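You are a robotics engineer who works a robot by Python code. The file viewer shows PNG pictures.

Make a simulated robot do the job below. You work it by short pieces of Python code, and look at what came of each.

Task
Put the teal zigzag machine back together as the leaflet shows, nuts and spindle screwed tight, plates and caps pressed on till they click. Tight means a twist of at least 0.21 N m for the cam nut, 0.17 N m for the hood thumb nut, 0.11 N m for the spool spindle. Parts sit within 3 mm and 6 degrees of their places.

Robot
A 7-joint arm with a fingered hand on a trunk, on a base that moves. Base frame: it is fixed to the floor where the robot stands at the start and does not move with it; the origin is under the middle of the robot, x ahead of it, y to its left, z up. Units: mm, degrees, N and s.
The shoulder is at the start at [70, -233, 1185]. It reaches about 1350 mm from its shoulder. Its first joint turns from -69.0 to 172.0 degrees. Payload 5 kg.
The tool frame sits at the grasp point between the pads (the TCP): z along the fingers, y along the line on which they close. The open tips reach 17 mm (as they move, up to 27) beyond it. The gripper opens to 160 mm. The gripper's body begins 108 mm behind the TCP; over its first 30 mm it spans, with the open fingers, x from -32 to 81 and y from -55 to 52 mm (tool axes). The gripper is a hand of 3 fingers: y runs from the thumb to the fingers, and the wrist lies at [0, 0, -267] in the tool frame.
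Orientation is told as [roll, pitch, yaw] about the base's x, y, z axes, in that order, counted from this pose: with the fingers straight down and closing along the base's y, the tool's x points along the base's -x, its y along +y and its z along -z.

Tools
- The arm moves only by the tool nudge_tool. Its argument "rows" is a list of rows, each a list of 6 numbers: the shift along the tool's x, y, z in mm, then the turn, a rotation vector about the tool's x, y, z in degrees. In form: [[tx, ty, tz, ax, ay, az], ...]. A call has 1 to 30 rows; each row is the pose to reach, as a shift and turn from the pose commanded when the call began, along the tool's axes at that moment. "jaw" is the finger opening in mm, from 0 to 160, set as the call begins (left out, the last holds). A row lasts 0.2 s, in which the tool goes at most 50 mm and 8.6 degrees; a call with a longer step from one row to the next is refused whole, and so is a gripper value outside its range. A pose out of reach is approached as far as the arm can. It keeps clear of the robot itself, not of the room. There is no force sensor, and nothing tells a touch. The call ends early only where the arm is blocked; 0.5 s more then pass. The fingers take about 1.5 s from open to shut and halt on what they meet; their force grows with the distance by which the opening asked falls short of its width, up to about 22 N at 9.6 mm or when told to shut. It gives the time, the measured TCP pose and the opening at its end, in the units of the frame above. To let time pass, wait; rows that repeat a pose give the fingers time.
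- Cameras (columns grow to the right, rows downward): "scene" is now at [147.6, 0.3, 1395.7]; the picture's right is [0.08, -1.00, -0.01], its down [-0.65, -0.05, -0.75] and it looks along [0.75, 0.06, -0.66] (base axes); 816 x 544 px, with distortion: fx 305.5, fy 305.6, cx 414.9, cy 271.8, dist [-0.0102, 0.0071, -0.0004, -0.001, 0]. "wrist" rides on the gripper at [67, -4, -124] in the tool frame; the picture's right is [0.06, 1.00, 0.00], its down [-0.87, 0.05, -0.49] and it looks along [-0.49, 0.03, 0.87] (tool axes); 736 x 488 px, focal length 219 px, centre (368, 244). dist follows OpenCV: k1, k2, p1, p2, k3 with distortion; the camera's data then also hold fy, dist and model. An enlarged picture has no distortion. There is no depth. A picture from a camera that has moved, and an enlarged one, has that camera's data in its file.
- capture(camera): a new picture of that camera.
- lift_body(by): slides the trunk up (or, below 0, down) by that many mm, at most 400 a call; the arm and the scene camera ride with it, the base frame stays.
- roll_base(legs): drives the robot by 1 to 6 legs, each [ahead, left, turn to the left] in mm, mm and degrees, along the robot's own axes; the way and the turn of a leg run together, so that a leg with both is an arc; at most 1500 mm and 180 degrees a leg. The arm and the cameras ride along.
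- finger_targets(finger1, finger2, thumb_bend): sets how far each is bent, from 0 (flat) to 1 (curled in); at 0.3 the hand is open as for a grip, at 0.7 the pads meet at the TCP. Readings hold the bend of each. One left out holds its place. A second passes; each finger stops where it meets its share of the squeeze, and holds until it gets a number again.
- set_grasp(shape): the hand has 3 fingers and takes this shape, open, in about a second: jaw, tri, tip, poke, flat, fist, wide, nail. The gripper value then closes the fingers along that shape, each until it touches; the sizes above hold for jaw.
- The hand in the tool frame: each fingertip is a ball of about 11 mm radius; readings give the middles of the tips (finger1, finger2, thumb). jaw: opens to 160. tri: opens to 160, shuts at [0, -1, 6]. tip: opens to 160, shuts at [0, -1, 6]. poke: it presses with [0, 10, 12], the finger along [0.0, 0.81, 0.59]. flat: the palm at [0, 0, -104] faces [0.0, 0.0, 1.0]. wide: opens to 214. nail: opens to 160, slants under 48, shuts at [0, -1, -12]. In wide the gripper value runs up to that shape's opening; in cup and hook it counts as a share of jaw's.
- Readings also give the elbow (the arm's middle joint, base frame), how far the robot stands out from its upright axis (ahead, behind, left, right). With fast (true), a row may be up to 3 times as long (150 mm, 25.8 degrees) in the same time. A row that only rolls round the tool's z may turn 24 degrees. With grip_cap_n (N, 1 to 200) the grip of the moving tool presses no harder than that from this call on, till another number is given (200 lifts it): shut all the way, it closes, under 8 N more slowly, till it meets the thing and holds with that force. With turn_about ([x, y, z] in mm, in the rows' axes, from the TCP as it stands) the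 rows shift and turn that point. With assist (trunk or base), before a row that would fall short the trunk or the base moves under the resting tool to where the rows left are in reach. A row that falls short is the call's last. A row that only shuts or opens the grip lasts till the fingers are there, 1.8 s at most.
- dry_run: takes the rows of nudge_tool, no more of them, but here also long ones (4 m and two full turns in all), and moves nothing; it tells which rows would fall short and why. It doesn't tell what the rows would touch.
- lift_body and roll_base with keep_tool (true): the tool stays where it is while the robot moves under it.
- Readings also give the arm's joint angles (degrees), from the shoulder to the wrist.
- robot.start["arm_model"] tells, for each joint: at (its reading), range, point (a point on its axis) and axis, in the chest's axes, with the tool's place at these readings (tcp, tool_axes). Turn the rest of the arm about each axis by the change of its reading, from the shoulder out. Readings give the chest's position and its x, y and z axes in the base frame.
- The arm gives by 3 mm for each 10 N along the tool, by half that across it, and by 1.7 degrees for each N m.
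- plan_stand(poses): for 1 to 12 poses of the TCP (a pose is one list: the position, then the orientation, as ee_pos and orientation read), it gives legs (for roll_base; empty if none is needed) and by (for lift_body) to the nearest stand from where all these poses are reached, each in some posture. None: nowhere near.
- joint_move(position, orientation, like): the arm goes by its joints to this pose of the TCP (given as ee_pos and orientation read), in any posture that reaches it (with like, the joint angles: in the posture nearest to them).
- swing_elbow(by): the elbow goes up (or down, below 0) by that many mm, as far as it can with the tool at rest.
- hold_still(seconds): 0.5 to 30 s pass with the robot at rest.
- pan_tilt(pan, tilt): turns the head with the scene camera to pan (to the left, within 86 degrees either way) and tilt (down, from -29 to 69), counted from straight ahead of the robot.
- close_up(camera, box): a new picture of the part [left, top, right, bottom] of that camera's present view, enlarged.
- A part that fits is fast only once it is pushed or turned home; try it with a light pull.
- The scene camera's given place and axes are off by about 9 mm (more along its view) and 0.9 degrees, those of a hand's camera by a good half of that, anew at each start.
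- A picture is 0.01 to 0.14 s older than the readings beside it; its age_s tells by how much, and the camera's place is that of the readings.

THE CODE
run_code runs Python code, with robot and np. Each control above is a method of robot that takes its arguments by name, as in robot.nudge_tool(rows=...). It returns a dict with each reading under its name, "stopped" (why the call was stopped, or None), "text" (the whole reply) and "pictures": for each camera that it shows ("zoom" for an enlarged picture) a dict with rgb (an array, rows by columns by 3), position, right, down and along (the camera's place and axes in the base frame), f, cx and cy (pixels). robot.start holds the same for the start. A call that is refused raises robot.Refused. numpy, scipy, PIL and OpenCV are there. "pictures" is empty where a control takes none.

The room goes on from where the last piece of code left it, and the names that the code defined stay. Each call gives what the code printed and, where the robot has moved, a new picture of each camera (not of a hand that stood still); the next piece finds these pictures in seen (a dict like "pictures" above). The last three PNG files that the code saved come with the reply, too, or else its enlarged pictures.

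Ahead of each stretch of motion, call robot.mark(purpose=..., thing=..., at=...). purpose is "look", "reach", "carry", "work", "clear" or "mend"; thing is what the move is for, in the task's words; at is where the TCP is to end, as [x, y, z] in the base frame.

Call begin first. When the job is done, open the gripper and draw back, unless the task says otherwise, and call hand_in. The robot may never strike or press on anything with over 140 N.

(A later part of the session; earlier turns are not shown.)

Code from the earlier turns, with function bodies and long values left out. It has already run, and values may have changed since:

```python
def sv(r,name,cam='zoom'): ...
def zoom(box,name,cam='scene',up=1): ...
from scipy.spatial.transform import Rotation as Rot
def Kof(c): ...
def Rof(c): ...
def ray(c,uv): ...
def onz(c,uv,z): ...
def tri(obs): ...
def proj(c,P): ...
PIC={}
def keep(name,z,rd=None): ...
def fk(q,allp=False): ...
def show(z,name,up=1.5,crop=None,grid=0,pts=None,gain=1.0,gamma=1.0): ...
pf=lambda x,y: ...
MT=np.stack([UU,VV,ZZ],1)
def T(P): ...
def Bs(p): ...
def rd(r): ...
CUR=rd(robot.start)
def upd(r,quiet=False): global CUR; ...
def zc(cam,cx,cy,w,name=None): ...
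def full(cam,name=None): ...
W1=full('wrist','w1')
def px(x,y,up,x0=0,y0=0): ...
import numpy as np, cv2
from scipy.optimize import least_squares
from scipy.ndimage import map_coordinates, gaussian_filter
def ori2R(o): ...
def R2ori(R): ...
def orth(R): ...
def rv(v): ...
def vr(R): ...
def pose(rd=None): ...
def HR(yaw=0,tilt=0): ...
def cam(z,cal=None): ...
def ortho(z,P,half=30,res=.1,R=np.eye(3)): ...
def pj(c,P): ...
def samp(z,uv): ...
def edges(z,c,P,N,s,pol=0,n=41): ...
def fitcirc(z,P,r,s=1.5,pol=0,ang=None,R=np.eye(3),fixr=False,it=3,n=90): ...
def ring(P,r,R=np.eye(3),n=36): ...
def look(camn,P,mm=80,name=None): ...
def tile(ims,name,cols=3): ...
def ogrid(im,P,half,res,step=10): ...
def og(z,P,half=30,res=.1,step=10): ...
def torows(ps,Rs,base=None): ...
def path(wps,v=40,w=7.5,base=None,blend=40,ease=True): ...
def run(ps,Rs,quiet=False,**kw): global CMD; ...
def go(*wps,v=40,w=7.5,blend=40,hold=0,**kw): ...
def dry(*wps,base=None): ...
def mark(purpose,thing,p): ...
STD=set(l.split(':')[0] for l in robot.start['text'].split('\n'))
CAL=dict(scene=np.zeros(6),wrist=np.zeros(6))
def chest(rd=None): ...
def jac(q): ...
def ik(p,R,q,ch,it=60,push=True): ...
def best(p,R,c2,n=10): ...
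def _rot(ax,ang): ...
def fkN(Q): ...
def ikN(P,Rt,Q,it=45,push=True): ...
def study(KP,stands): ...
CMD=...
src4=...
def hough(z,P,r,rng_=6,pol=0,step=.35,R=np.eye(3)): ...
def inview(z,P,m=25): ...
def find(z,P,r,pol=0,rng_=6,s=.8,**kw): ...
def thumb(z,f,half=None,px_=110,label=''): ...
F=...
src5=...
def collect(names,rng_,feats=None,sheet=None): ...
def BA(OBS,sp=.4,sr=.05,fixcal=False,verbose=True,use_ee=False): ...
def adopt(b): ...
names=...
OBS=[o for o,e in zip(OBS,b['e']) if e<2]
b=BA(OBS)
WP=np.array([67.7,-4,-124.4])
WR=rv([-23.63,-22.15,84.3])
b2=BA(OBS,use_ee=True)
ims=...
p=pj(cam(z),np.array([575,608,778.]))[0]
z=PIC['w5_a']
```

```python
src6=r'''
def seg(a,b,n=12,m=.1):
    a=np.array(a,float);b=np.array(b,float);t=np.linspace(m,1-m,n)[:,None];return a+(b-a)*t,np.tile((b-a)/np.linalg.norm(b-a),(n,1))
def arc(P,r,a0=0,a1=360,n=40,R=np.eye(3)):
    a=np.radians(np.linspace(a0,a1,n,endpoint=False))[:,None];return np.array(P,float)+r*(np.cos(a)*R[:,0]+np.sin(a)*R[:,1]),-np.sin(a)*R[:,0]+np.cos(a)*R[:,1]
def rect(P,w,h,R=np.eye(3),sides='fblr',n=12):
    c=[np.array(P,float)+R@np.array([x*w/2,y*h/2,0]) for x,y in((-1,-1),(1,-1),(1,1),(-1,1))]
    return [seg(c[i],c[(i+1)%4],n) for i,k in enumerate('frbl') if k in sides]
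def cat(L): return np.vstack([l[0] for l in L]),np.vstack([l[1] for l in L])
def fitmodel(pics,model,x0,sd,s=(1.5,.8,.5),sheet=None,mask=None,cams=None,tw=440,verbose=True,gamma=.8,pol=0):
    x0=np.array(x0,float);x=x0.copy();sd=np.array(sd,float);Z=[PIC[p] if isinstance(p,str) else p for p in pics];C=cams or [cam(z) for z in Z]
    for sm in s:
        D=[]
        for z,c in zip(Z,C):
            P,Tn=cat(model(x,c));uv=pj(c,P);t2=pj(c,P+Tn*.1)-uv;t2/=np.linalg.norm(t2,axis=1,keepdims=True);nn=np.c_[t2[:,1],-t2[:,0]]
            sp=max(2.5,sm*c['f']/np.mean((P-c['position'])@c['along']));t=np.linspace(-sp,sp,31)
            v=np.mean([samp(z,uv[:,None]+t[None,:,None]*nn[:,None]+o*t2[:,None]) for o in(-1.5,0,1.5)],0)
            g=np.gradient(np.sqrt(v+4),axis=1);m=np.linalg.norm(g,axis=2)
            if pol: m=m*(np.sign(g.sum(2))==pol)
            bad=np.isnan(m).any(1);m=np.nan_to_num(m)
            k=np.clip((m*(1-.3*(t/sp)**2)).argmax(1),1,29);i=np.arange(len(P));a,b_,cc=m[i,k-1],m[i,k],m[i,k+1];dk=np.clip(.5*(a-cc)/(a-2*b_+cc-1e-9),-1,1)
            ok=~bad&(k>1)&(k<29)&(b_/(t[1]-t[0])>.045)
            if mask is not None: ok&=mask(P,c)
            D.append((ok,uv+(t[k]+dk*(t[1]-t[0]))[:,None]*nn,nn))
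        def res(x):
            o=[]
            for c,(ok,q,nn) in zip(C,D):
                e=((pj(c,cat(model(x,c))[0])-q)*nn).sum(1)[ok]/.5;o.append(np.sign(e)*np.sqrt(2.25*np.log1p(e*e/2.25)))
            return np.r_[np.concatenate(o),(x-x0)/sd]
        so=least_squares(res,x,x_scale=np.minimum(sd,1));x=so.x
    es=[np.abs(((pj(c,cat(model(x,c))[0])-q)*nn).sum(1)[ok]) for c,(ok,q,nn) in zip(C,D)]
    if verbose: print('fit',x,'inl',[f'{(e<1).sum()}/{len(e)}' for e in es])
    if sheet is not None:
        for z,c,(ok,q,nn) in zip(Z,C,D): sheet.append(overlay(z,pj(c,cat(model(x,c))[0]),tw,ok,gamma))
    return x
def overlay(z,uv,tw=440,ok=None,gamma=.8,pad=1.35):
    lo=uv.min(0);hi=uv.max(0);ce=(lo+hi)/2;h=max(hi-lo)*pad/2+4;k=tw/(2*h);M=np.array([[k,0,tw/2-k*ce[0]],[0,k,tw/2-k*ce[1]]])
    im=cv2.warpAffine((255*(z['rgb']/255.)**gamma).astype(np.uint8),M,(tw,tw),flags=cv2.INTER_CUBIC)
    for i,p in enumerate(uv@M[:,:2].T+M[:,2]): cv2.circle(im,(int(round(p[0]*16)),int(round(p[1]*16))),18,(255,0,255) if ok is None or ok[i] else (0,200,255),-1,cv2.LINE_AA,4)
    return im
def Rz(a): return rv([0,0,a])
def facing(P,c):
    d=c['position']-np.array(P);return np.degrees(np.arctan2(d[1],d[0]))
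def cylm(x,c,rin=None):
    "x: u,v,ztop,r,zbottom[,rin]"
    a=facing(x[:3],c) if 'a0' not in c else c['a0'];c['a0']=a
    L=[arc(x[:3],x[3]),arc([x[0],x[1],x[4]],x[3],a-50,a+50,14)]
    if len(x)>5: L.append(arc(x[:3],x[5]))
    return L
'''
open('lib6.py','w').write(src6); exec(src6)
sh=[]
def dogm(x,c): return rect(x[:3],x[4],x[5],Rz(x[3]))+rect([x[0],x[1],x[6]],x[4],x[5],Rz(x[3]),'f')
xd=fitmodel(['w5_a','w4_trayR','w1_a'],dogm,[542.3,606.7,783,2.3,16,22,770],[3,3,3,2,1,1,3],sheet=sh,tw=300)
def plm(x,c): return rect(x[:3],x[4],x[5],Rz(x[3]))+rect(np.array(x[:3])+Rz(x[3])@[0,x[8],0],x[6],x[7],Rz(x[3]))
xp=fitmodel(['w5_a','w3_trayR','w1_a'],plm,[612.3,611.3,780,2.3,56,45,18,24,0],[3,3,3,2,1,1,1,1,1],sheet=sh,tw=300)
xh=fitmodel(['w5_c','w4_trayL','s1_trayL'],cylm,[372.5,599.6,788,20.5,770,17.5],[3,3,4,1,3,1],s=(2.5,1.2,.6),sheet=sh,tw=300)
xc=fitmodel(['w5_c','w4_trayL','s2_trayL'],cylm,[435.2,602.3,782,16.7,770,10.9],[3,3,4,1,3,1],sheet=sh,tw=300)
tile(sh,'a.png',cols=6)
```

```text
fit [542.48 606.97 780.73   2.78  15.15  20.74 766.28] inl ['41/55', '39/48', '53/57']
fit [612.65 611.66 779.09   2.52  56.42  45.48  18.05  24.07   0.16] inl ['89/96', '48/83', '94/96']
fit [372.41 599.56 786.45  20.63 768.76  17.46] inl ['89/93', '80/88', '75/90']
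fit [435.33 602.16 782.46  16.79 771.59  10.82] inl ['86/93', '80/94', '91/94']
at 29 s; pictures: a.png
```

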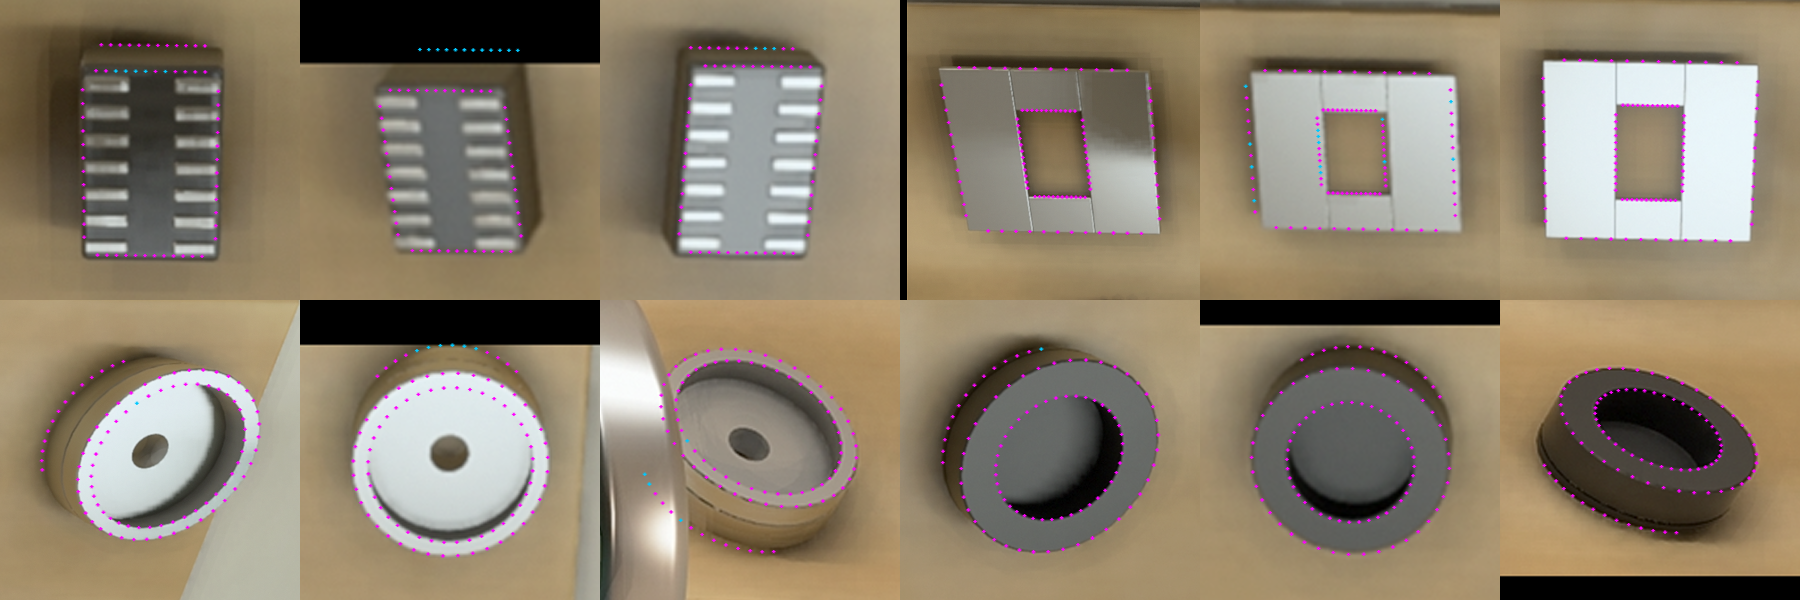

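```python
a=PIC['s1_bay'];b_=PIC['s2_bay']
prs=dict(stepL=((483,406),(401,592)),stepLi=((553,409),(492,596)),stepRi=((833,431),(867,619)),stepR=((898,434),(958,623)),
 ledgeLo=((555,418),(495,611)),ledgeLi=((583,420),(533,613)),ledgeLb=((596,484),(557,723)),ledgeRi=((801,435),(825,629)),ledgeRb=((808,500),(836,740)),
 sockFL=((647,397),(622,597)),sockFR=((757,405),(770,604)),sockFLm=((648,409),(623,615)),sockFLb=((657,449),(636,684)),
 footL=((665,317),(644,466)),footR=((718,320),(715,467)),pin=((671,640),(646,889)),mark=((715,204),(689,141)),sledgeL=((502,416),(428,608)))
for n,(p1,p2) in prs.items():
    P,e=tri([(cam(a),px(*p1,1.7)),(cam(b_),px(*p2,1.8))]);print(n,P,e[0].round(2))
c=cam(b_)
def onv(c,uv,v,k=1):
    o,d=ray(c,uv);return o+d*(v-o[k])/d[k]
print('back corners',onz(c,px(558,377,1.8),822.8),onz(c,px(908,396,1.8),822.8))
print('socket back',onz(c,px(667,464,1.8),813.4),onz(c,px(798,471,1.8),813.4))
for v in (458,462,466): print('head bottom',onv(c,px(620,349,1.8),v),'left',onv(c,px(330,130,1.8),v+4),'right',onv(c,px(848,312,1.8),v+4))
print('arm bottom',onv(c,px(900,307,1.8),444),onv(c,px(645,200,1.8),447))
for v in (490,494): print('needle tip',onv(c,px(689,417,1.8),v))
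def camT(z):
    "wrist camera in the tool frame"
    d=CAL['wrist'];R=WR@rv(d[3:]);c=dict(z);c.update(position=WP+WR@d[:3],right=R[:,0],down=R[:,1],along=R[:,2]);return c
def sph(P,r,c,a0=0,a1=360,n=24):
    d=np.array(P)-c['position'];L=np.linalg.norm(d);d=d/L;e1=c['right']-d*(d@c['right']);e1/=np.linalg.norm(e1);R=np.stack([e1,np.cross(d,e1),d],1)
    return arc(np.array(P)-d*r*r/L,r*np.sqrt(1-r*r/L/L),a0,a1,n,R)
z=PIC['w5_hand'];c=camT(z)
show(z,'a.png',up=1.8,gamma=.6,pts=[pj(c,sph(t,11,c)[0]) for t in ([15,26,5.5],[-15,26,5.5],[0,-29.1,3.6])])
z=zc('wrist',368,300,560,'w5_handw');c=camT(z)
g=np.array([[28,y,zz] for y in range(20,90,10) for zz in range(-100,20,10)]);g2=np.array([[13,y,zz] for y in range(-80,-10,10) for zz in range(-100,20,10)])
show(z,'b.png',up=1.8,gamma=.6,pts=[pj(c,g),pj(c,g2)])
```

```text
stepL [-63.98 462.44 824.91] 0.03
stepLi [-49.98 463.05 824.88] 0.19
stepRi [  7.02 463.26 825.58] 0.26
stepR [ 20.25 464.28 824.88] 0.0
ledgeLo [-49.92 462.91 821.61] 0.21
ledgeLi [-44.14 463.01 821.66] 0.18
ledgeLb [-44.32 464.02 794.12] 0.03
ledgeRi [  0.29 463.8  821.91] 0.21
ledgeRb [  0.11 464.17 794.99] 0.27
sockFL [-33.53 472.91 814.95] 0.13
sockFR [-10.41 472.73 816.02] 0.03
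sockFLm [-33.47 472.   811.81] 0.18
sockFLb [-33.38 472.7  794.36] 0.3
footL [-27.76 475.34 842.39] 0.02
footR [-16.81 474.89 843.76] 0.02
pin [-21.19 428.52 803.06] 0.33
mark [ -4.13 440.87 939.32] 0.1
sledgeL [-60.44 462.5  821.53] 0.09
back corners [-51.78 510.96 822.8 ] [  5.18 512.01 822.8 ]
socket back [-33.03 502.32 813.4 ] [-11.75 502.78 813.4 ]
head bottom [-22.73 458.   884.83] left [-58.58 462.   918.15] right [  8.45 462.   890.83]
head bottom [-24.09 462.   880.7 ] left [-60.38 466.   914.51] right [  7.5  466.   886.83]
head bottom [-25.45 466.   876.58] left [-62.18 470.   910.86] right [  6.56 470.   882.84]
arm bottom [ 19.49 444.   910.31] [-12.71 447.   923.28]
needle tip [-24.45 490.   837.97]
needle tip [-25.7  494.   833.69]
at 29 s; pictures: a.png, b.png
```

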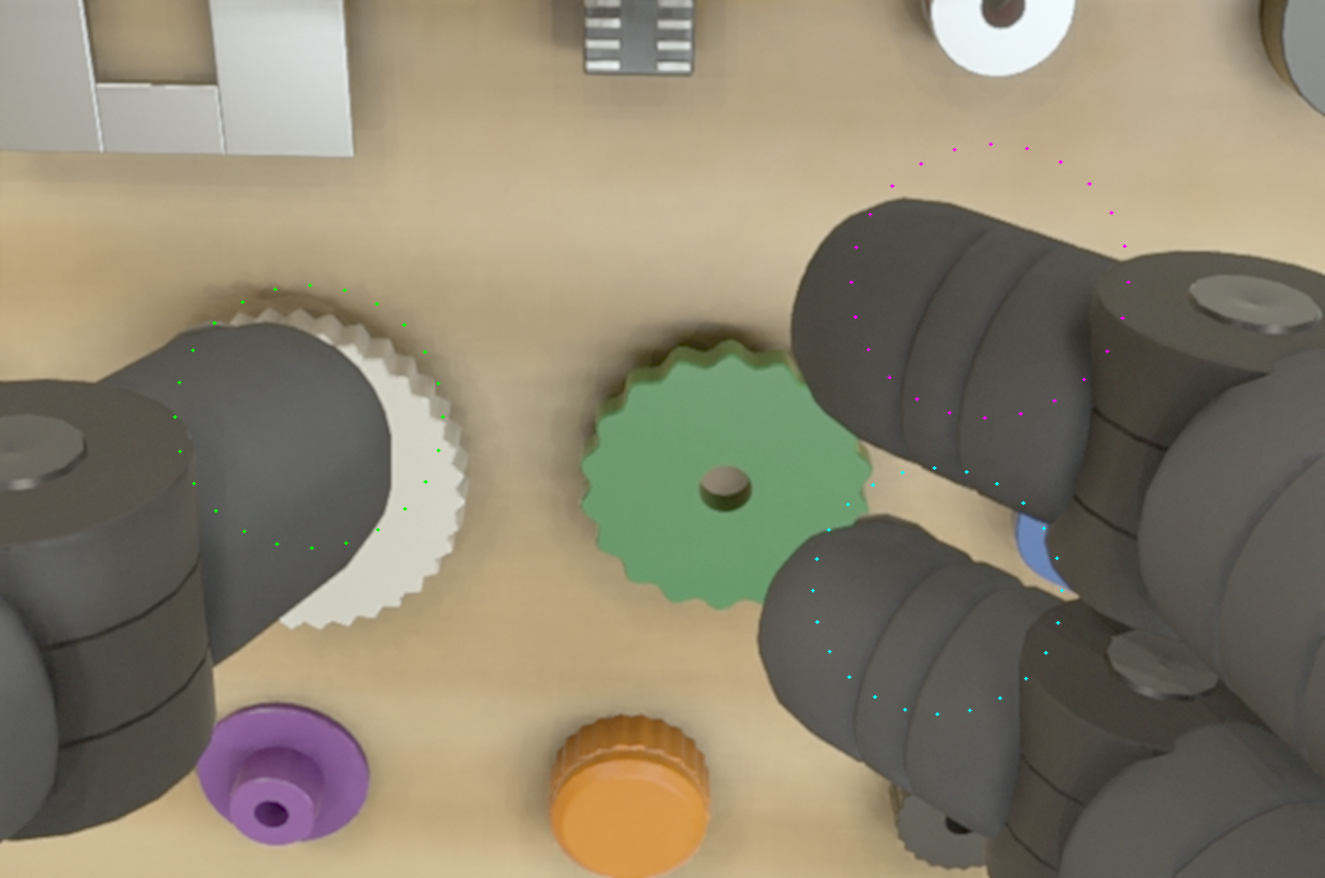

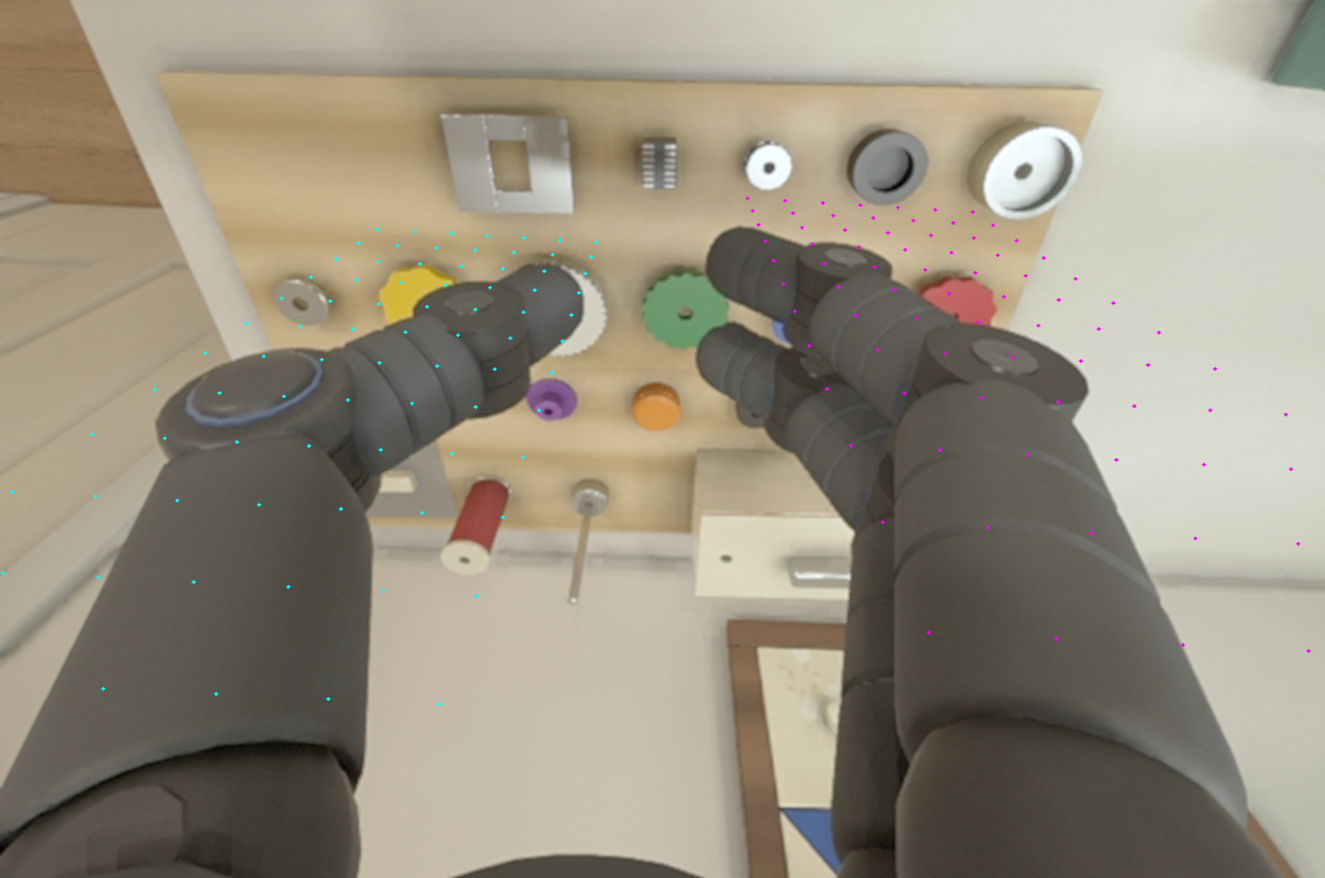

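```python
tipsA=np.array([[15,90.4,6.5],[-15,90.4,6.5],[0,-91.8,4.9]]);tipsB=np.array([[15,26.2,5.7],[-15,26.2,5.7],[0,-29.1,3.6]])
def tipm(x,c):
    tp=c['tips']-x[:3];L=[]
    for k,(a0,a1) in c['arcs'].items(): L.append(sph(tp[k],x[3],c,a0,a1,16))
    return L
cs=[];ps_=['w5_hand','w3','w1']
for n in ps_:
    c=camT(PIC[n])
    if n=='w5_hand': c['tips']=tipsB;c['arcs']={0:(125,275),1:(125,275),2:(-100,50)}
    else: c['tips']=tipsA;c['arcs']={0:(150,300),1:(160,260),2:(-110,30)}
    cs.append(c)
sh=[]
x=fitmodel(ps_,tipm,[3.5,5.5,0,10.2],[5,5,5,1],s=(3,2,1.2,.8),cams=cs,sheet=sh,tw=620,pol=0)
tile(sh,'a.png'); print(x)
Rc=WR@rv(CAL['wrist'][3:]); print('cam in tool',cs[0]['position']+x[:3],'cal',WR.T@(cs[0]['position']+x[:3]-WP))
```

```text
fit [ 2.33  4.32  4.37 11.5 ] inl ['20/46', '42/46', '42/46']
[ 2.33  4.32  4.37 11.5 ]
cam in tool [  70.5     1.73 -118.25] cal [ 5.9  -5.15  4.16]
at 29 s; pictures: a.png
```

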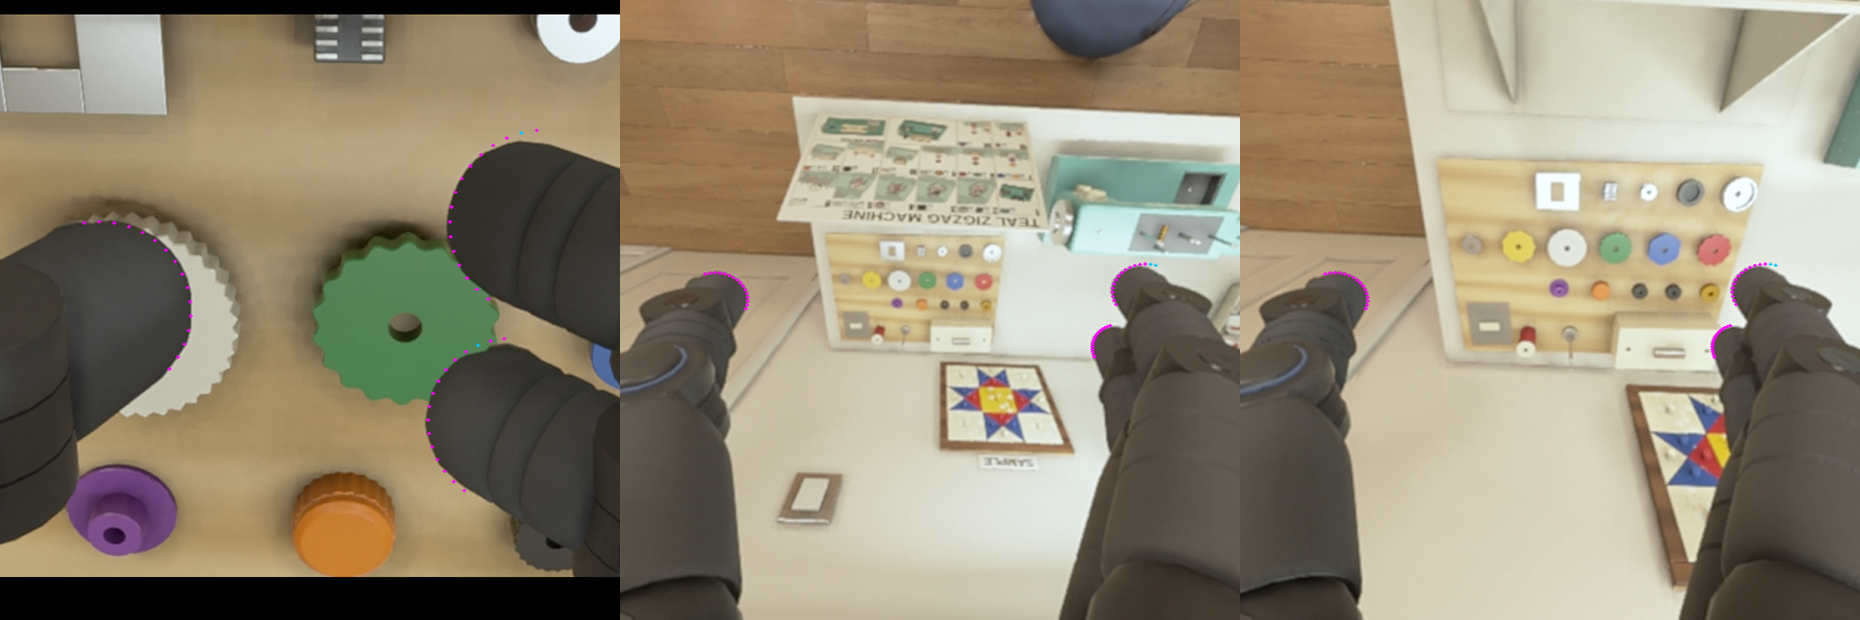

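```python
def tipm(x,c):
    tp=c['tips']-x[:3];L=[]
    for k,(a0,a1) in c['arcs'].items(): L.append(sph(tp[k],x[3] if k<2 else x[4],c,a0,a1,16))
    return L
for c,n in zip(cs,ps_):
    c['arcs']={0:(130,270),1:(135,270),2:(-100,40)} if n=='w5_hand' else {0:(150,280),1:(170,260),2:(-100,20)}
sh=[]
x=fitmodel(ps_,tipm,[2.5,4.5,1,10,11.3],[5,5,5,1,1],s=(3,2,1.2,.8),cams=cs,sheet=sh,tw=620)
print('cal',WR.T@(cs[0]['position']+x[:3]-WP))
x1=fitmodel(ps_[:1],tipm,x,[5,5,5,1,1],s=(1.2,.8),cams=cs[:1])
x2=fitmodel(ps_[1:],tipm,x,[5,5,5,1,1],s=(1.2,.8),cams=cs[1:])
z=PIC['s5_hand'];zw=PIC['w5_handw']
for n,a,b_ in (('f1 knuckle',px(250,571,1.2),px(1004,355,1.8)),('th knuckle',px(585,563,1.2),px(256,384,1.8)),('th distal',px(465,625,1.2),px(467,302,1.8))):
    P,e=tri([(cam(z),a),(cam(zw),b_)]);c=cam(zw);ct=camT(zw)
    q=Rof(ct)@(Rof(c).T@(P-c['position']))+ct['position'];print(n,q+x[:3],e)
tile(sh[:2],'a.png')
```

```text
fit [ 2.53  5.49  4.19 10.5  12.28] inl ['29/47', '47/48', '46/48']
cal [ 7.08 -5.17  3.95]
fit [ 2.97  5.45  3.36 10.49 12.49] inl ['33/48']
fit [ 2.72  5.27  2.86 10.07 11.33] inl ['48/48', '48/48']
f1 knuckle [ 27.    58.77 -50.29] [0.21 0.21]
th knuckle [ 18.7  -57.2  -57.05] [0.26 0.26]
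th distal [ 12.14 -39.4  -17.42] [0.12 0.12]
at 29 s; pictures: a.png
```

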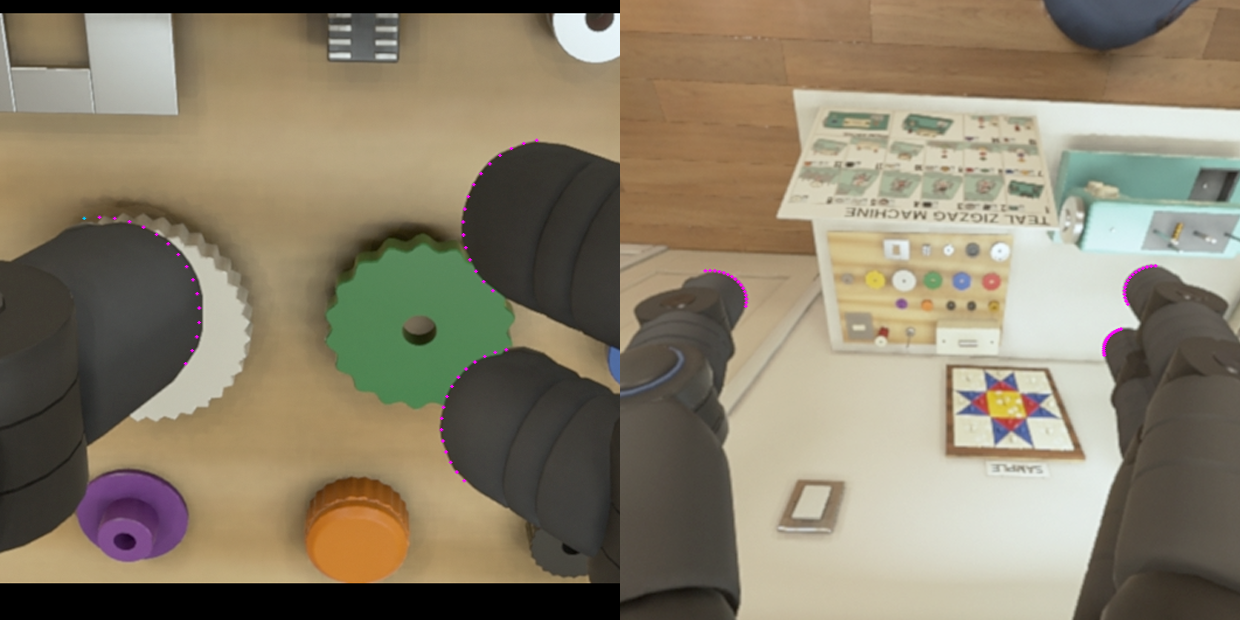

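```python
WPRI=[WR.T@(cs[0]['position']+np.array([2.75,5.35,3.0])-WP),np.array([.6,.7,.9])]
src5=src5.replace("(cal/[[3,3,3,.35,.35,.35],[5,5,7,.55,.55,.55]]).ravel()","((cal-np.array([np.r_[WPRI[0],0,0,0],np.zeros(6)]))/np.array([np.r_[WPRI[1],.6,.6,.6],[8,8,10,.7,.7,.7]])).ravel()")
open('lib5.py','w').write(src5); exec(src5)
old=F['blue'][0].copy(); b=BA(OBS); adopt(b); SH=F['blue'][0]-old; print(SH)
for x_ in (xd,xp,xh,xc): x_[:3]+=SH
TRAY=771.5+SH[2]; print(TRAY,xd,xp,xh,xc)
g=np.array([xd[0],xd[1],TRAY+17.3])
mark('reach','feed dog',g)
r=go((g+[0,0,25],HR(2.6,0)),(g,None),v=30,blend=15,jaw=28)
z=look('wrist',[g[0],g[1],TRAY+11],80,'w6_a');show(z,'a.png',up=1.5,gamma=.7)
```

```text
cost 16.8 n 120 median px 0.12
wrist [ 6.91 -4.75  2.81  0.01 -0.94 -0.17] sd [0.6  0.69 0.89 0.08 0.07 0.15]
scene [-1.49 -0.75 -4.44 -0.16 -0.31 -0.72] sd [1.38 1.36 1.44 0.08 0.1  0.14]
outliers []
[-5.07 -2.77 -2.93]
768.5745573640395 [537.41 604.21 777.8    2.78  15.15  20.74 766.28] [607.58 608.89 776.16   2.52  56.42  45.48  18.05  24.07   0.16] [367.34 596.79 783.52  20.63 768.76  17.46] [430.26 599.39 779.54  16.79 771.59  10.82]
t 30.2 stop None T [537.14 604.59 786.3 ] ori [0.1, 0.2, 34.2] w 28.6 tips [[14.9, 24.2, 5.3], [-15.5, 24.5, 6.6], [0.5, -25.6, 4.4]] q [101.4, 54.8, -125.5, 84.8, -64.6, 8.6, 27.4] elb [ 650.77  230.12 1328.8 ]
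  err [-0.27  0.38  0.43] [-0.2   0.09 -0.  ]
at 30 s; pictures: scene, wrist, a.png
```

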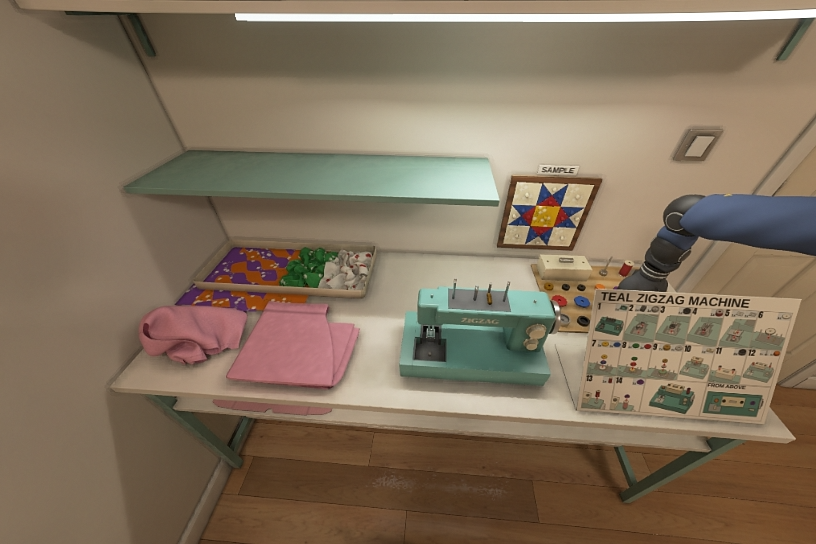

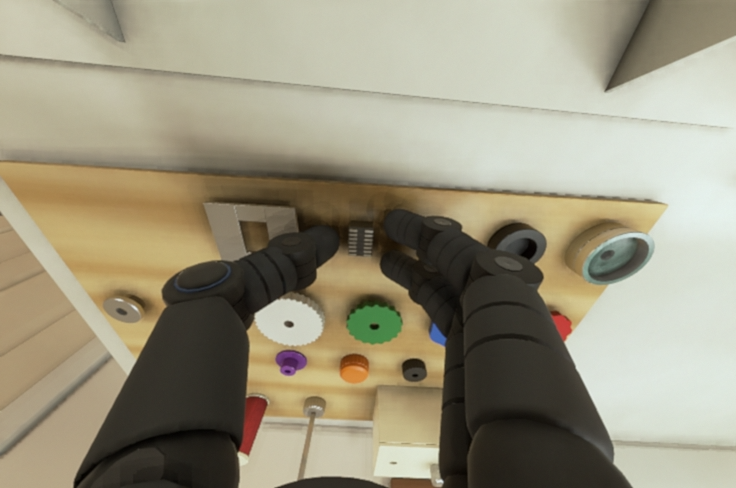

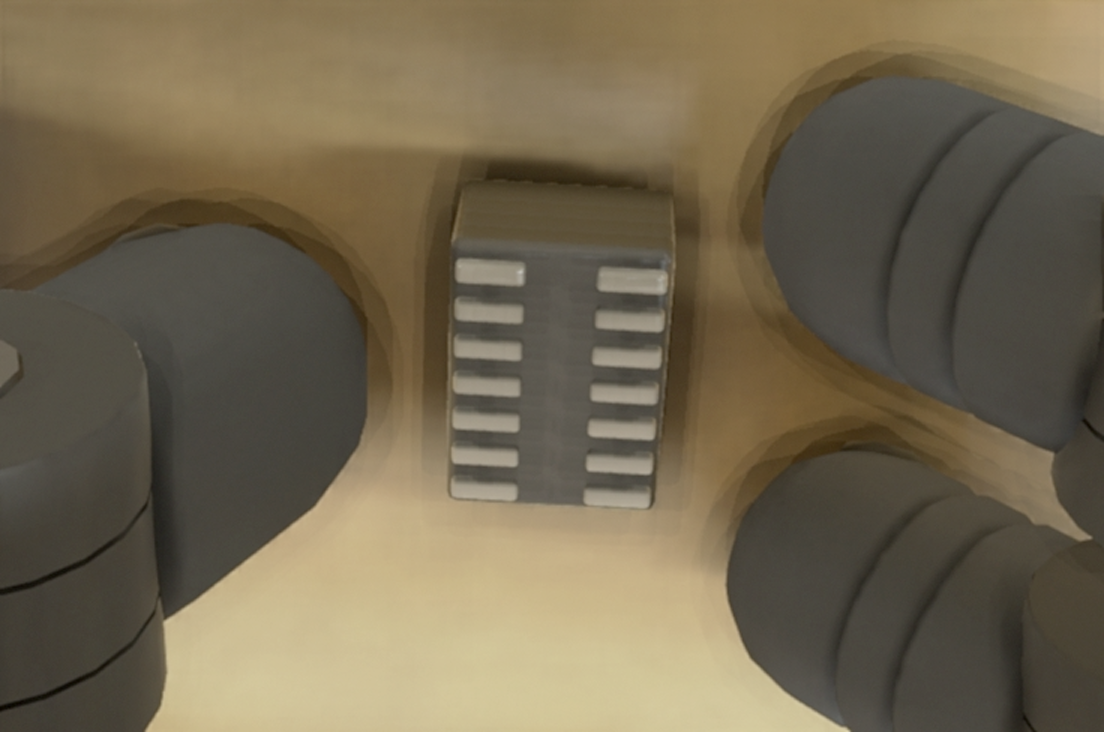

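```python
sh=[]
def dogm(x,c):
    R=Rz(x[3]);L=rect(x[:3],x[4],x[5],R,'lrb')+rect([x[0],x[1],x[6]],x[4],x[5],R,'f')
    return L
xd=fitmodel(['w6_a','w5_a','w1_a'],dogm,[537.4,604.2,779,2.6,15.6,21.5,TRAY],[3,3,3,2,1,1,.3],s=(1,.6,.4),sheet=sh,tw=420)
z=PIC['w6_a'];c=camT(z)
c['tips']=np.array([[15,24.3,6],[-15,24.3,6],[0,-25.6,4.4]]);c['arcs']={0:(130,270),1:(135,270),2:(-100,40)}
x=fitmodel([z],tipm,[0,0,0,10.3,11.6],[1,1,1,.5,.5],s=(2,1.2,.6),cams=[c],sheet=sh,tw=420)
tile(sh,'a.png',cols=4)
for n,P in dict(a=(607,609,776),b=(430,600,780),c=(367,597,783),d=(555,682,782),e=(727,690,780),f=(560,752,780)).items(): look('wrist',P,110,'w6_x'+n)
show(PIC['w6_xa'],'b.png',up=1.2,gamma=.7);show(PIC['w6_xe'],'c.png',up=1,gamma=.7)
```

```text
fit [537.38 603.69 779.8    2.26  15.71  21.52 768.1 ] inl ['28/43', '26/39', '23/39']
fit [ 0.25 -0.21 -0.12 10.64 11.74] inl ['28/46']
at 30 s; pictures: a.png, b.png, c.png
```

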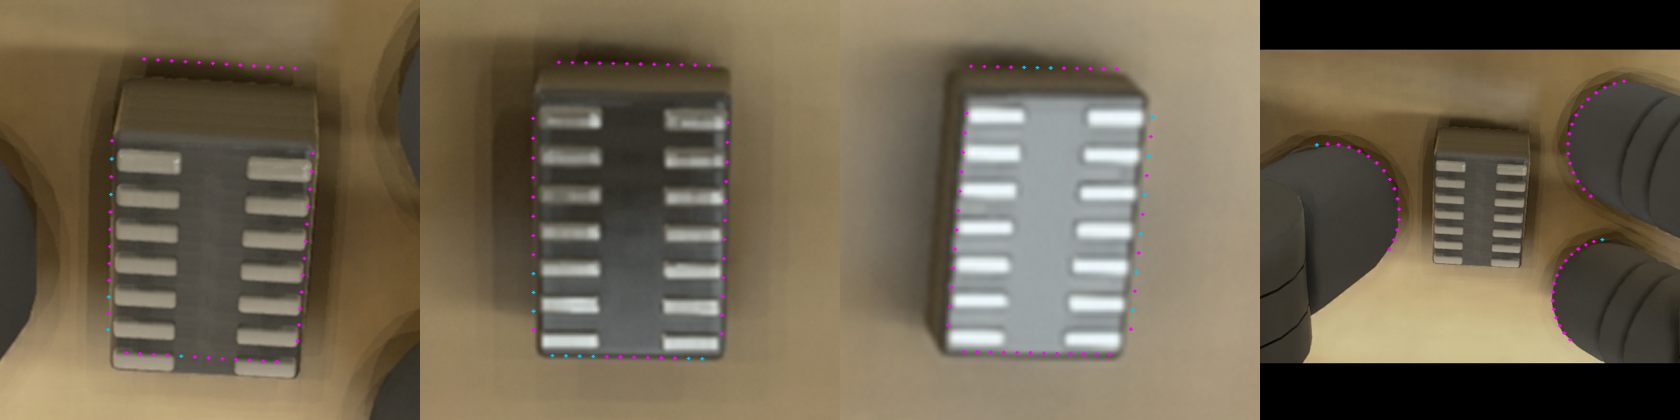

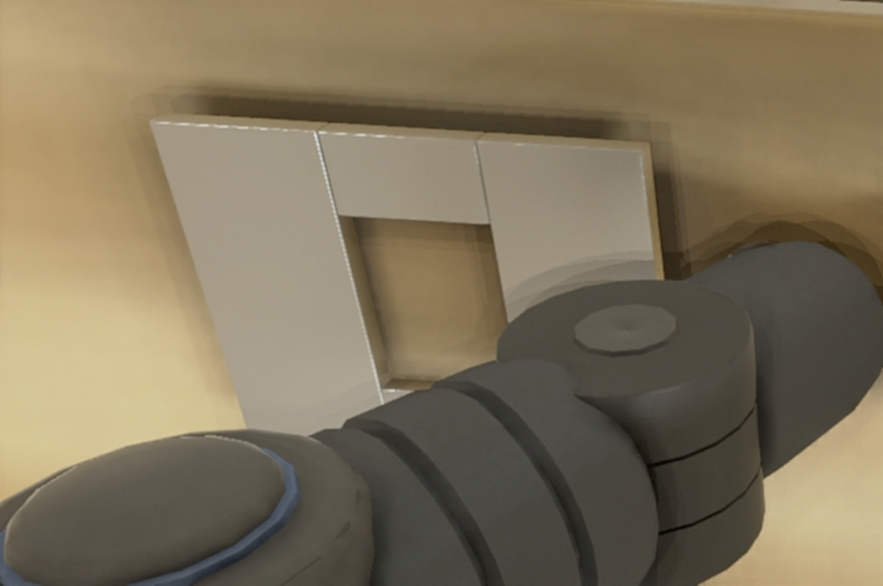

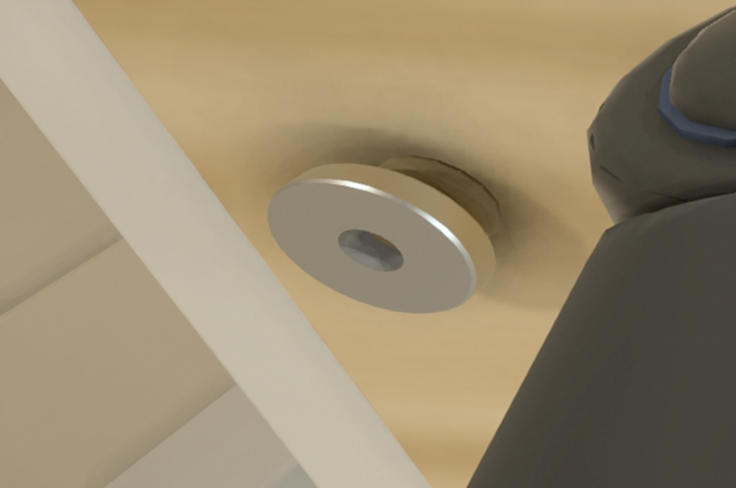

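```python
def teethm(x,c):
    R=Rz(x[3]);L=[]
    for sx in(-1,1):
        for k in range(-3,4): L+=rect(np.array(x[:3])+R@[sx*x[4],k*x[5],0],x[6],x[7],R,n=2)
    return L
sh=[]
xt=fitmodel(['w6_a','w5_a','w1_a'],teethm,[537.3,604.2,779.9,2.5,5.15,3.05,4.7,1.3],[3,3,3,2,.5,.2,.5,.5],s=(.7,.5,.3),sheet=sh,tw=420,pol=-1)
tile(sh,'a.png')
c=cam(PIC['w6_a'])
for n,uv in dict(backL=(450,500),backR=(654,507),fL=(451,240),fR=(674,248)).items(): print(n,[onz(c,px(*uv,1.5),zz) for zz in (778.5,779.5)])
print('bottom',[onv(c,px(565,184,1.5),v) for v in (593.2,593.6)],'top',[onv(c,px(563,243,1.5),v) for v in (593.2,593.6)])
o2=collect([n for n in PIC if n.startswith('w6_x')],2,feats=['green','gear','washer','purple','nut2']);b=BA(OBS+o2);print(len(o2),b['G']['w6'])
```

```text
fit [537.61 601.99 784.48   2.24   4.93   2.95   4.22   1.48] inl ['73/92', '62/81', '73/82']
backL [array([544.33, 617.39, 778.5 ]), array([544.28, 616.75, 779.5 ])]
backR [array([528.56, 616.29, 778.5 ]), array([528.63, 615.66, 779.5 ])]
fL [array([545.56, 595.31, 778.5 ]), array([545.5 , 594.84, 779.5 ])]
fR [array([529.54, 594.2 , 778.5 ]), array([529.6 , 593.74, 779.5 ])]
bottom [array([537.8 , 593.2 , 771.22]), array([537.8 , 593.6 , 770.29])] top [array([537.53, 593.2 , 781.67]), array([537.53, 593.6 , 780.81])]
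cost 19.1 n 124 median px 0.12
wrist [ 6.99 -4.79  2.85 -0.08 -0.94 -0.15] sd [0.6  0.69 0.89 0.06 0.06 0.14]
scene [-1.45 -0.77 -4.16 -0.09 -0.31 -0.7 ] sd [1.31 1.31 1.42 0.07 0.1  0.13]
outliers []
4 [ 0.05 -0.43 -0.35 -0.03  0.01 -0.02]
at 30 s; pictures: a.png
```

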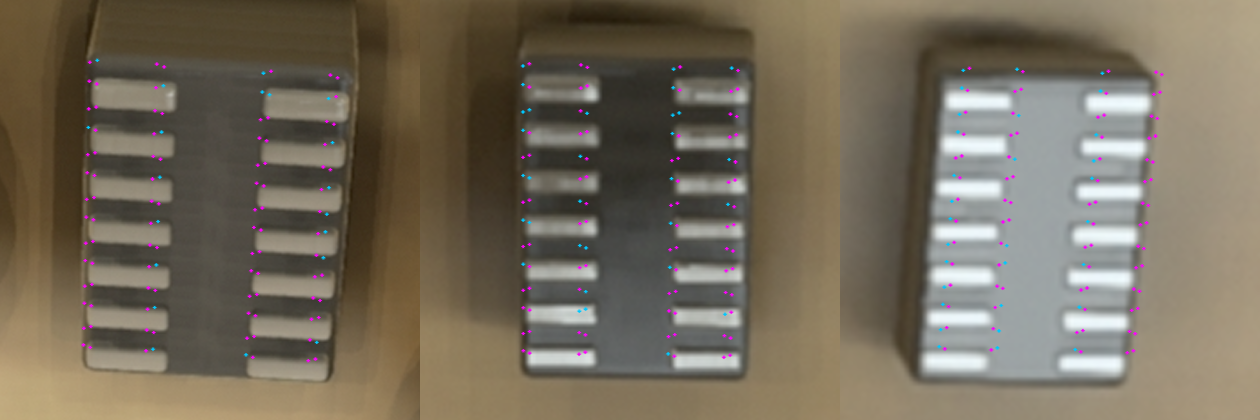

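```python
g=CMD[0]+[0,0,-0.9]
r=go((g,None),quiet=True)
r=run([g],[CMD[1]],jaw=0,grip_cap_n=8); print(CUR['bend'])
z=look('wrist',[g[0],g[1],TRAY+11],70,'w7_a')
mark('carry','feed dog',[30,400,840])
r=go((g+[0,0,24],None),v=8)
z2=look('wrist',pose()[0]+[0,0,-6],70,'w8_a');tile([z['rgb'],z2['rgb']],'a.png')
```

```text
t 31.6 stop None T [537.07 604.28 786.8 ] ori [-0.3, 0.1, 34.1] w 13.9 tips [[15.0, 16.8, 5.8], [-14.6, 17.0, 6.2], [0.5, -19.8, 4.8]] q [101.4, 54.8, -125.5, 84.8, -64.6, 8.4, 27.4] elb [ 650.77  230.12 1328.8 ]
  err [-0.35  0.08  1.83] [-0.09 -0.3  -0.1 ]
[0.67, 0.67, 0.66]
t 32.9 stop None T [537.78 603.14 809.3 ] ori [0.1, 0.2, 34.1] w 11.5 tips [[14.9, 15.0, 6.3], [-15.1, 15.2, 6.4], [0.0, -17.5, 4.7]] q [103.0, 55.5, -124.8, 85.5, -66.6, 9.0, 27.2] elb [ 656.02  223.38 1338.9 ]
  err [ 0.36 -1.06  0.33] [-0.2   0.09 -0.1 ]
at 33 s; pictures: scene, wrist, a.png
```

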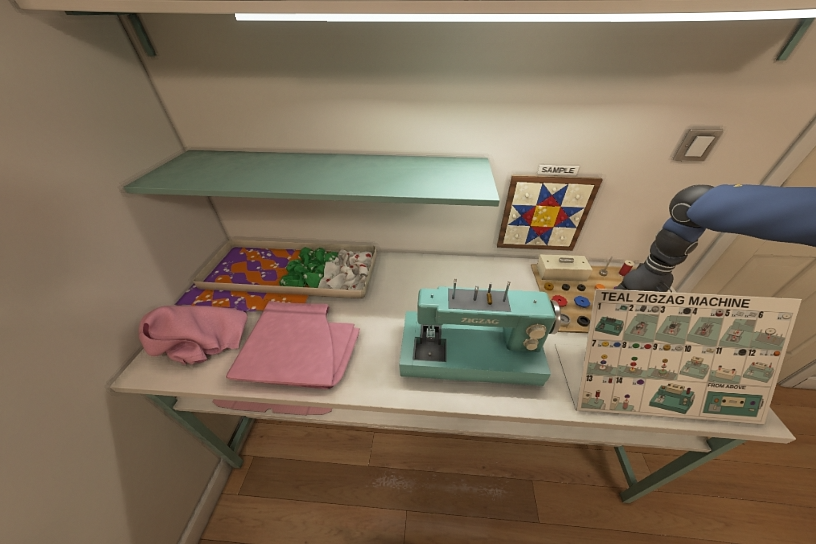

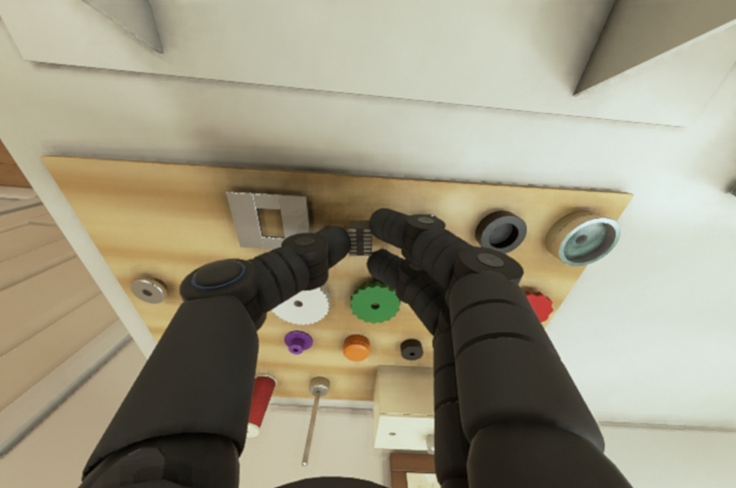

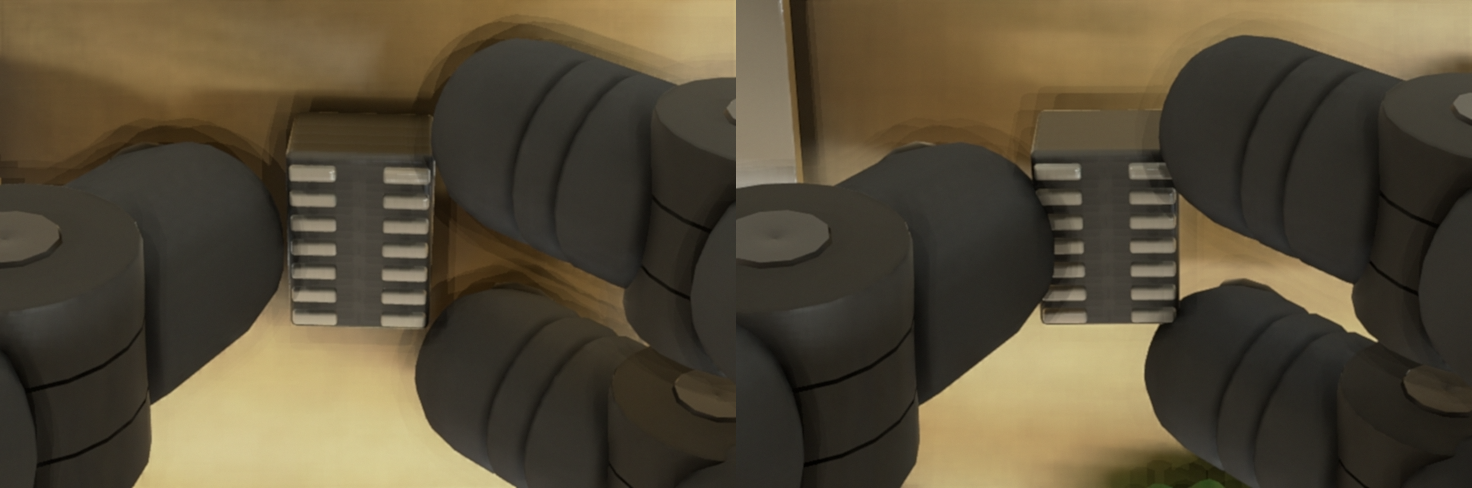

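```python
ch=chest();qn=np.array(CUR['joint angles'])
for P in ([-27,480,835],[-27,440,840],[30,395,835],[30,405,835],[-85,395,835],[-85,410,835],[120,400,835]):
    o=[]
    for th in (0,35,40,45):
        q,e,m,ps=ik(P,HR(0,th)@Rz(24 if th else 0),[105,10,-130,125,-65,0,120],ch);o.append(f'{m:.0f}/{e:.0f} j7={q[6]:.0f} j4={q[3]:.0f}')
    print(P,o)
def joints(z,f1k,f1d,thk,thd,up=1):
    c=camT(z);return [onv(c,px(*uv,up),x_,0)[1:].round(1) for uv,x_ in ((f1k,27),(f1d,27),(thk,18.7),(thd,12.1))]
print('open',joints(W1,(548,278),(526,234),(166,284),(199,240)))
print('36',joints(PIC['w5_handw'],(1004,355),(845,257),(256,384),(467,302),1.8))
print('12',joints(seen['wrist'],(491,259),(426,219),(212,273),(302,240)))
z=PIC['s5_hand'];c=cam(z);p,R=pose(z['rd'])
pts=[p+R@np.array(q) for q in [(15,38,-110),(-15,38,-110),(0,-40,-110),(0,0,-104),(35,0,-140),(-32,0,-140),(0,55,-135),(0,-55,-135),(0,0,-190),(70.9,2.7,-119.8),(81,0,-108)]]
show(z,'a.png',up=1.4,gamma=.7,pts=[pj(c,np.array(pts[:3])),pj(c,np.array(pts[3:9])),pj(c,np.array(pts[9:]))])
```

```text
[-27, 480, 835] ['24/0 j7=91 j4=110', '17/0 j7=139 j4=125', '15/0 j7=146 j4=126', '11/0 j7=155 j4=127']
[-27, 440, 840] ['24/0 j7=95 j4=115', '14/0 j7=148 j4=130', '13/0 j7=157 j4=131', '9/0 j7=167 j4=131']
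[30, 395, 835] ['21/0 j7=96 j4=123', '7/0 j7=154 j4=137', '6/0 j7=166 j4=138', '0/48 j7=172 j4=138']
[30, 405, 835] ['22/0 j7=95 j4=122', '8/0 j7=152 j4=136', '7/0 j7=163 j4=137', '1/29 j7=172 j4=138']
[-85, 395, 835] ['25/0 j7=103 j4=117', '14/0 j7=161 j4=130', '10/0 j7=169 j4=130', '0/32 j7=172 j4=130']
[-85, 410, 835] ['25/0 j7=101 j4=115', '14/0 j7=157 j4=128', '11/0 j7=166 j4=129', '2/15 j7=172 j4=129']
[120, 400, 835] ['19/0 j7=87 j4=125', '4/0 j7=139 j4=140', '3/0 j7=151 j4=141', '0/8 j7=172 j4=142']
open [array([ 66.8, -58.5]), array([ 81.3, -22.8]), array([-63.7, -62.8]), array([-82.8, -21.6])]
36 [array([ 58.9, -50.8]), array([ 44.1, -14.3]), array([-57.3, -58.1]), array([-39.9, -18.1])]
12 [array([ 51.8, -48.1]), array([ 34.5, -11.2]), array([-52.8, -55.7]), array([-31.5, -15.4])]
at 33 s; pictures: a.png
```

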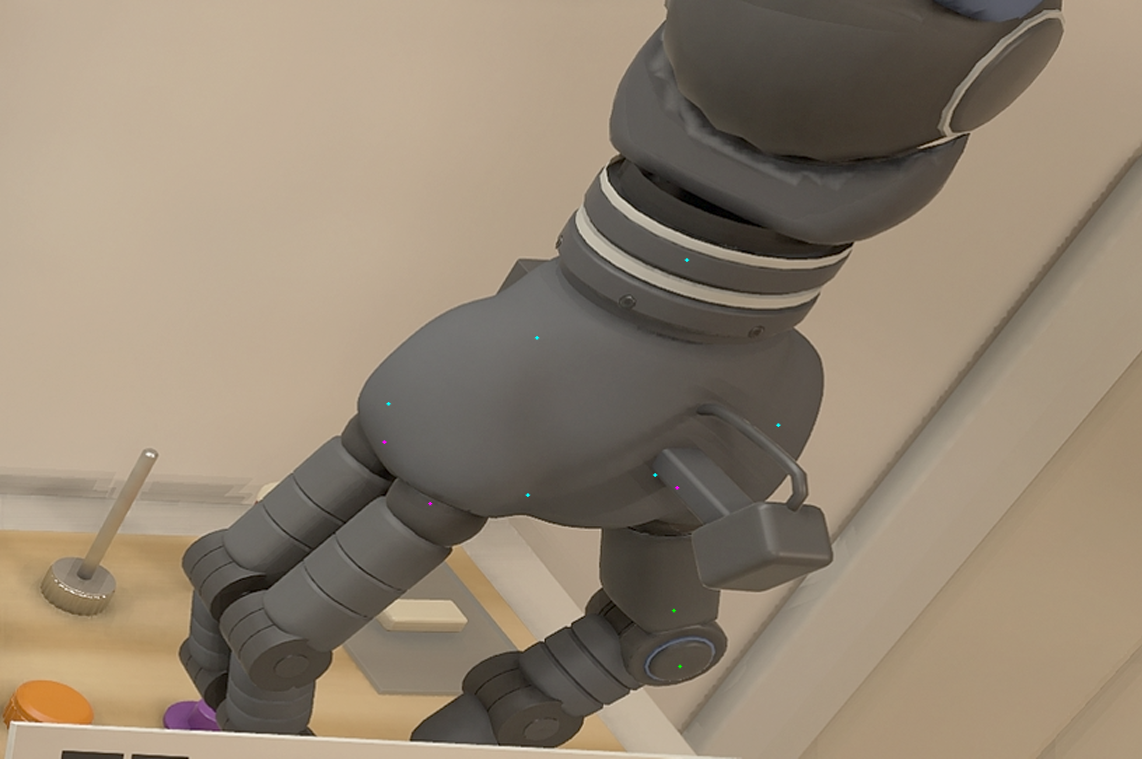

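```python
mark('carry','feed dog',[45,396,842])
ps,Rs=path([([535,612,900],None),([380,612,1060],HR(0,0)),([230,440,1060],None),([60,392,1050],None),([45,392,900],None)],v=45,blend=70)
ps=np.array(ps);print(len(ps));print(ps.round()[::2])
r=run(list(ps),Rs)
W9=full('wrist','w9')
for n,P in dict(bay=(-27,470,815),pin=(-27,420,800),top=(75,484,990),pl=(22,484,1000),pr=(145,484,1000)).items(): look('wrist',P,110,'w9_'+n)
show(PIC['w9_bay'],'a.png',up=1.5,gamma=.7)
```

```text
21
[[ 537.  606.  833.]
 [ 513.  611.  913.]
 [ 458.  612.  979.]
 [ 397.  605. 1036.]
 [ 337.  562. 1060.]
 [ 279.  496. 1060.]
 [ 212.  442. 1058.]
 [ 131.  412. 1054.]
 [  69.  395. 1023.]
 [  50.  392.  946.]
 [  45.  392.  900.]]
t 37.6 stop None T [ 45.79 390.28 899.4 ] ori [0.1, 0.1, 31.5] w 11.5 tips [[14.9, 15.0, 6.3], [-15.1, 15.2, 6.4], [-0.1, -17.7, 3.7]] q [110.1, 26.1, -117.9, 126.7, -64.6, 3.6, 97.2] elb [ 428.43  377.12 1443.3 ]
  err [ 0.79 -1.72 -0.6 ] [-0.1  0.1 -0.1]
at 38 s; pictures: scene, wrist, a.png
```

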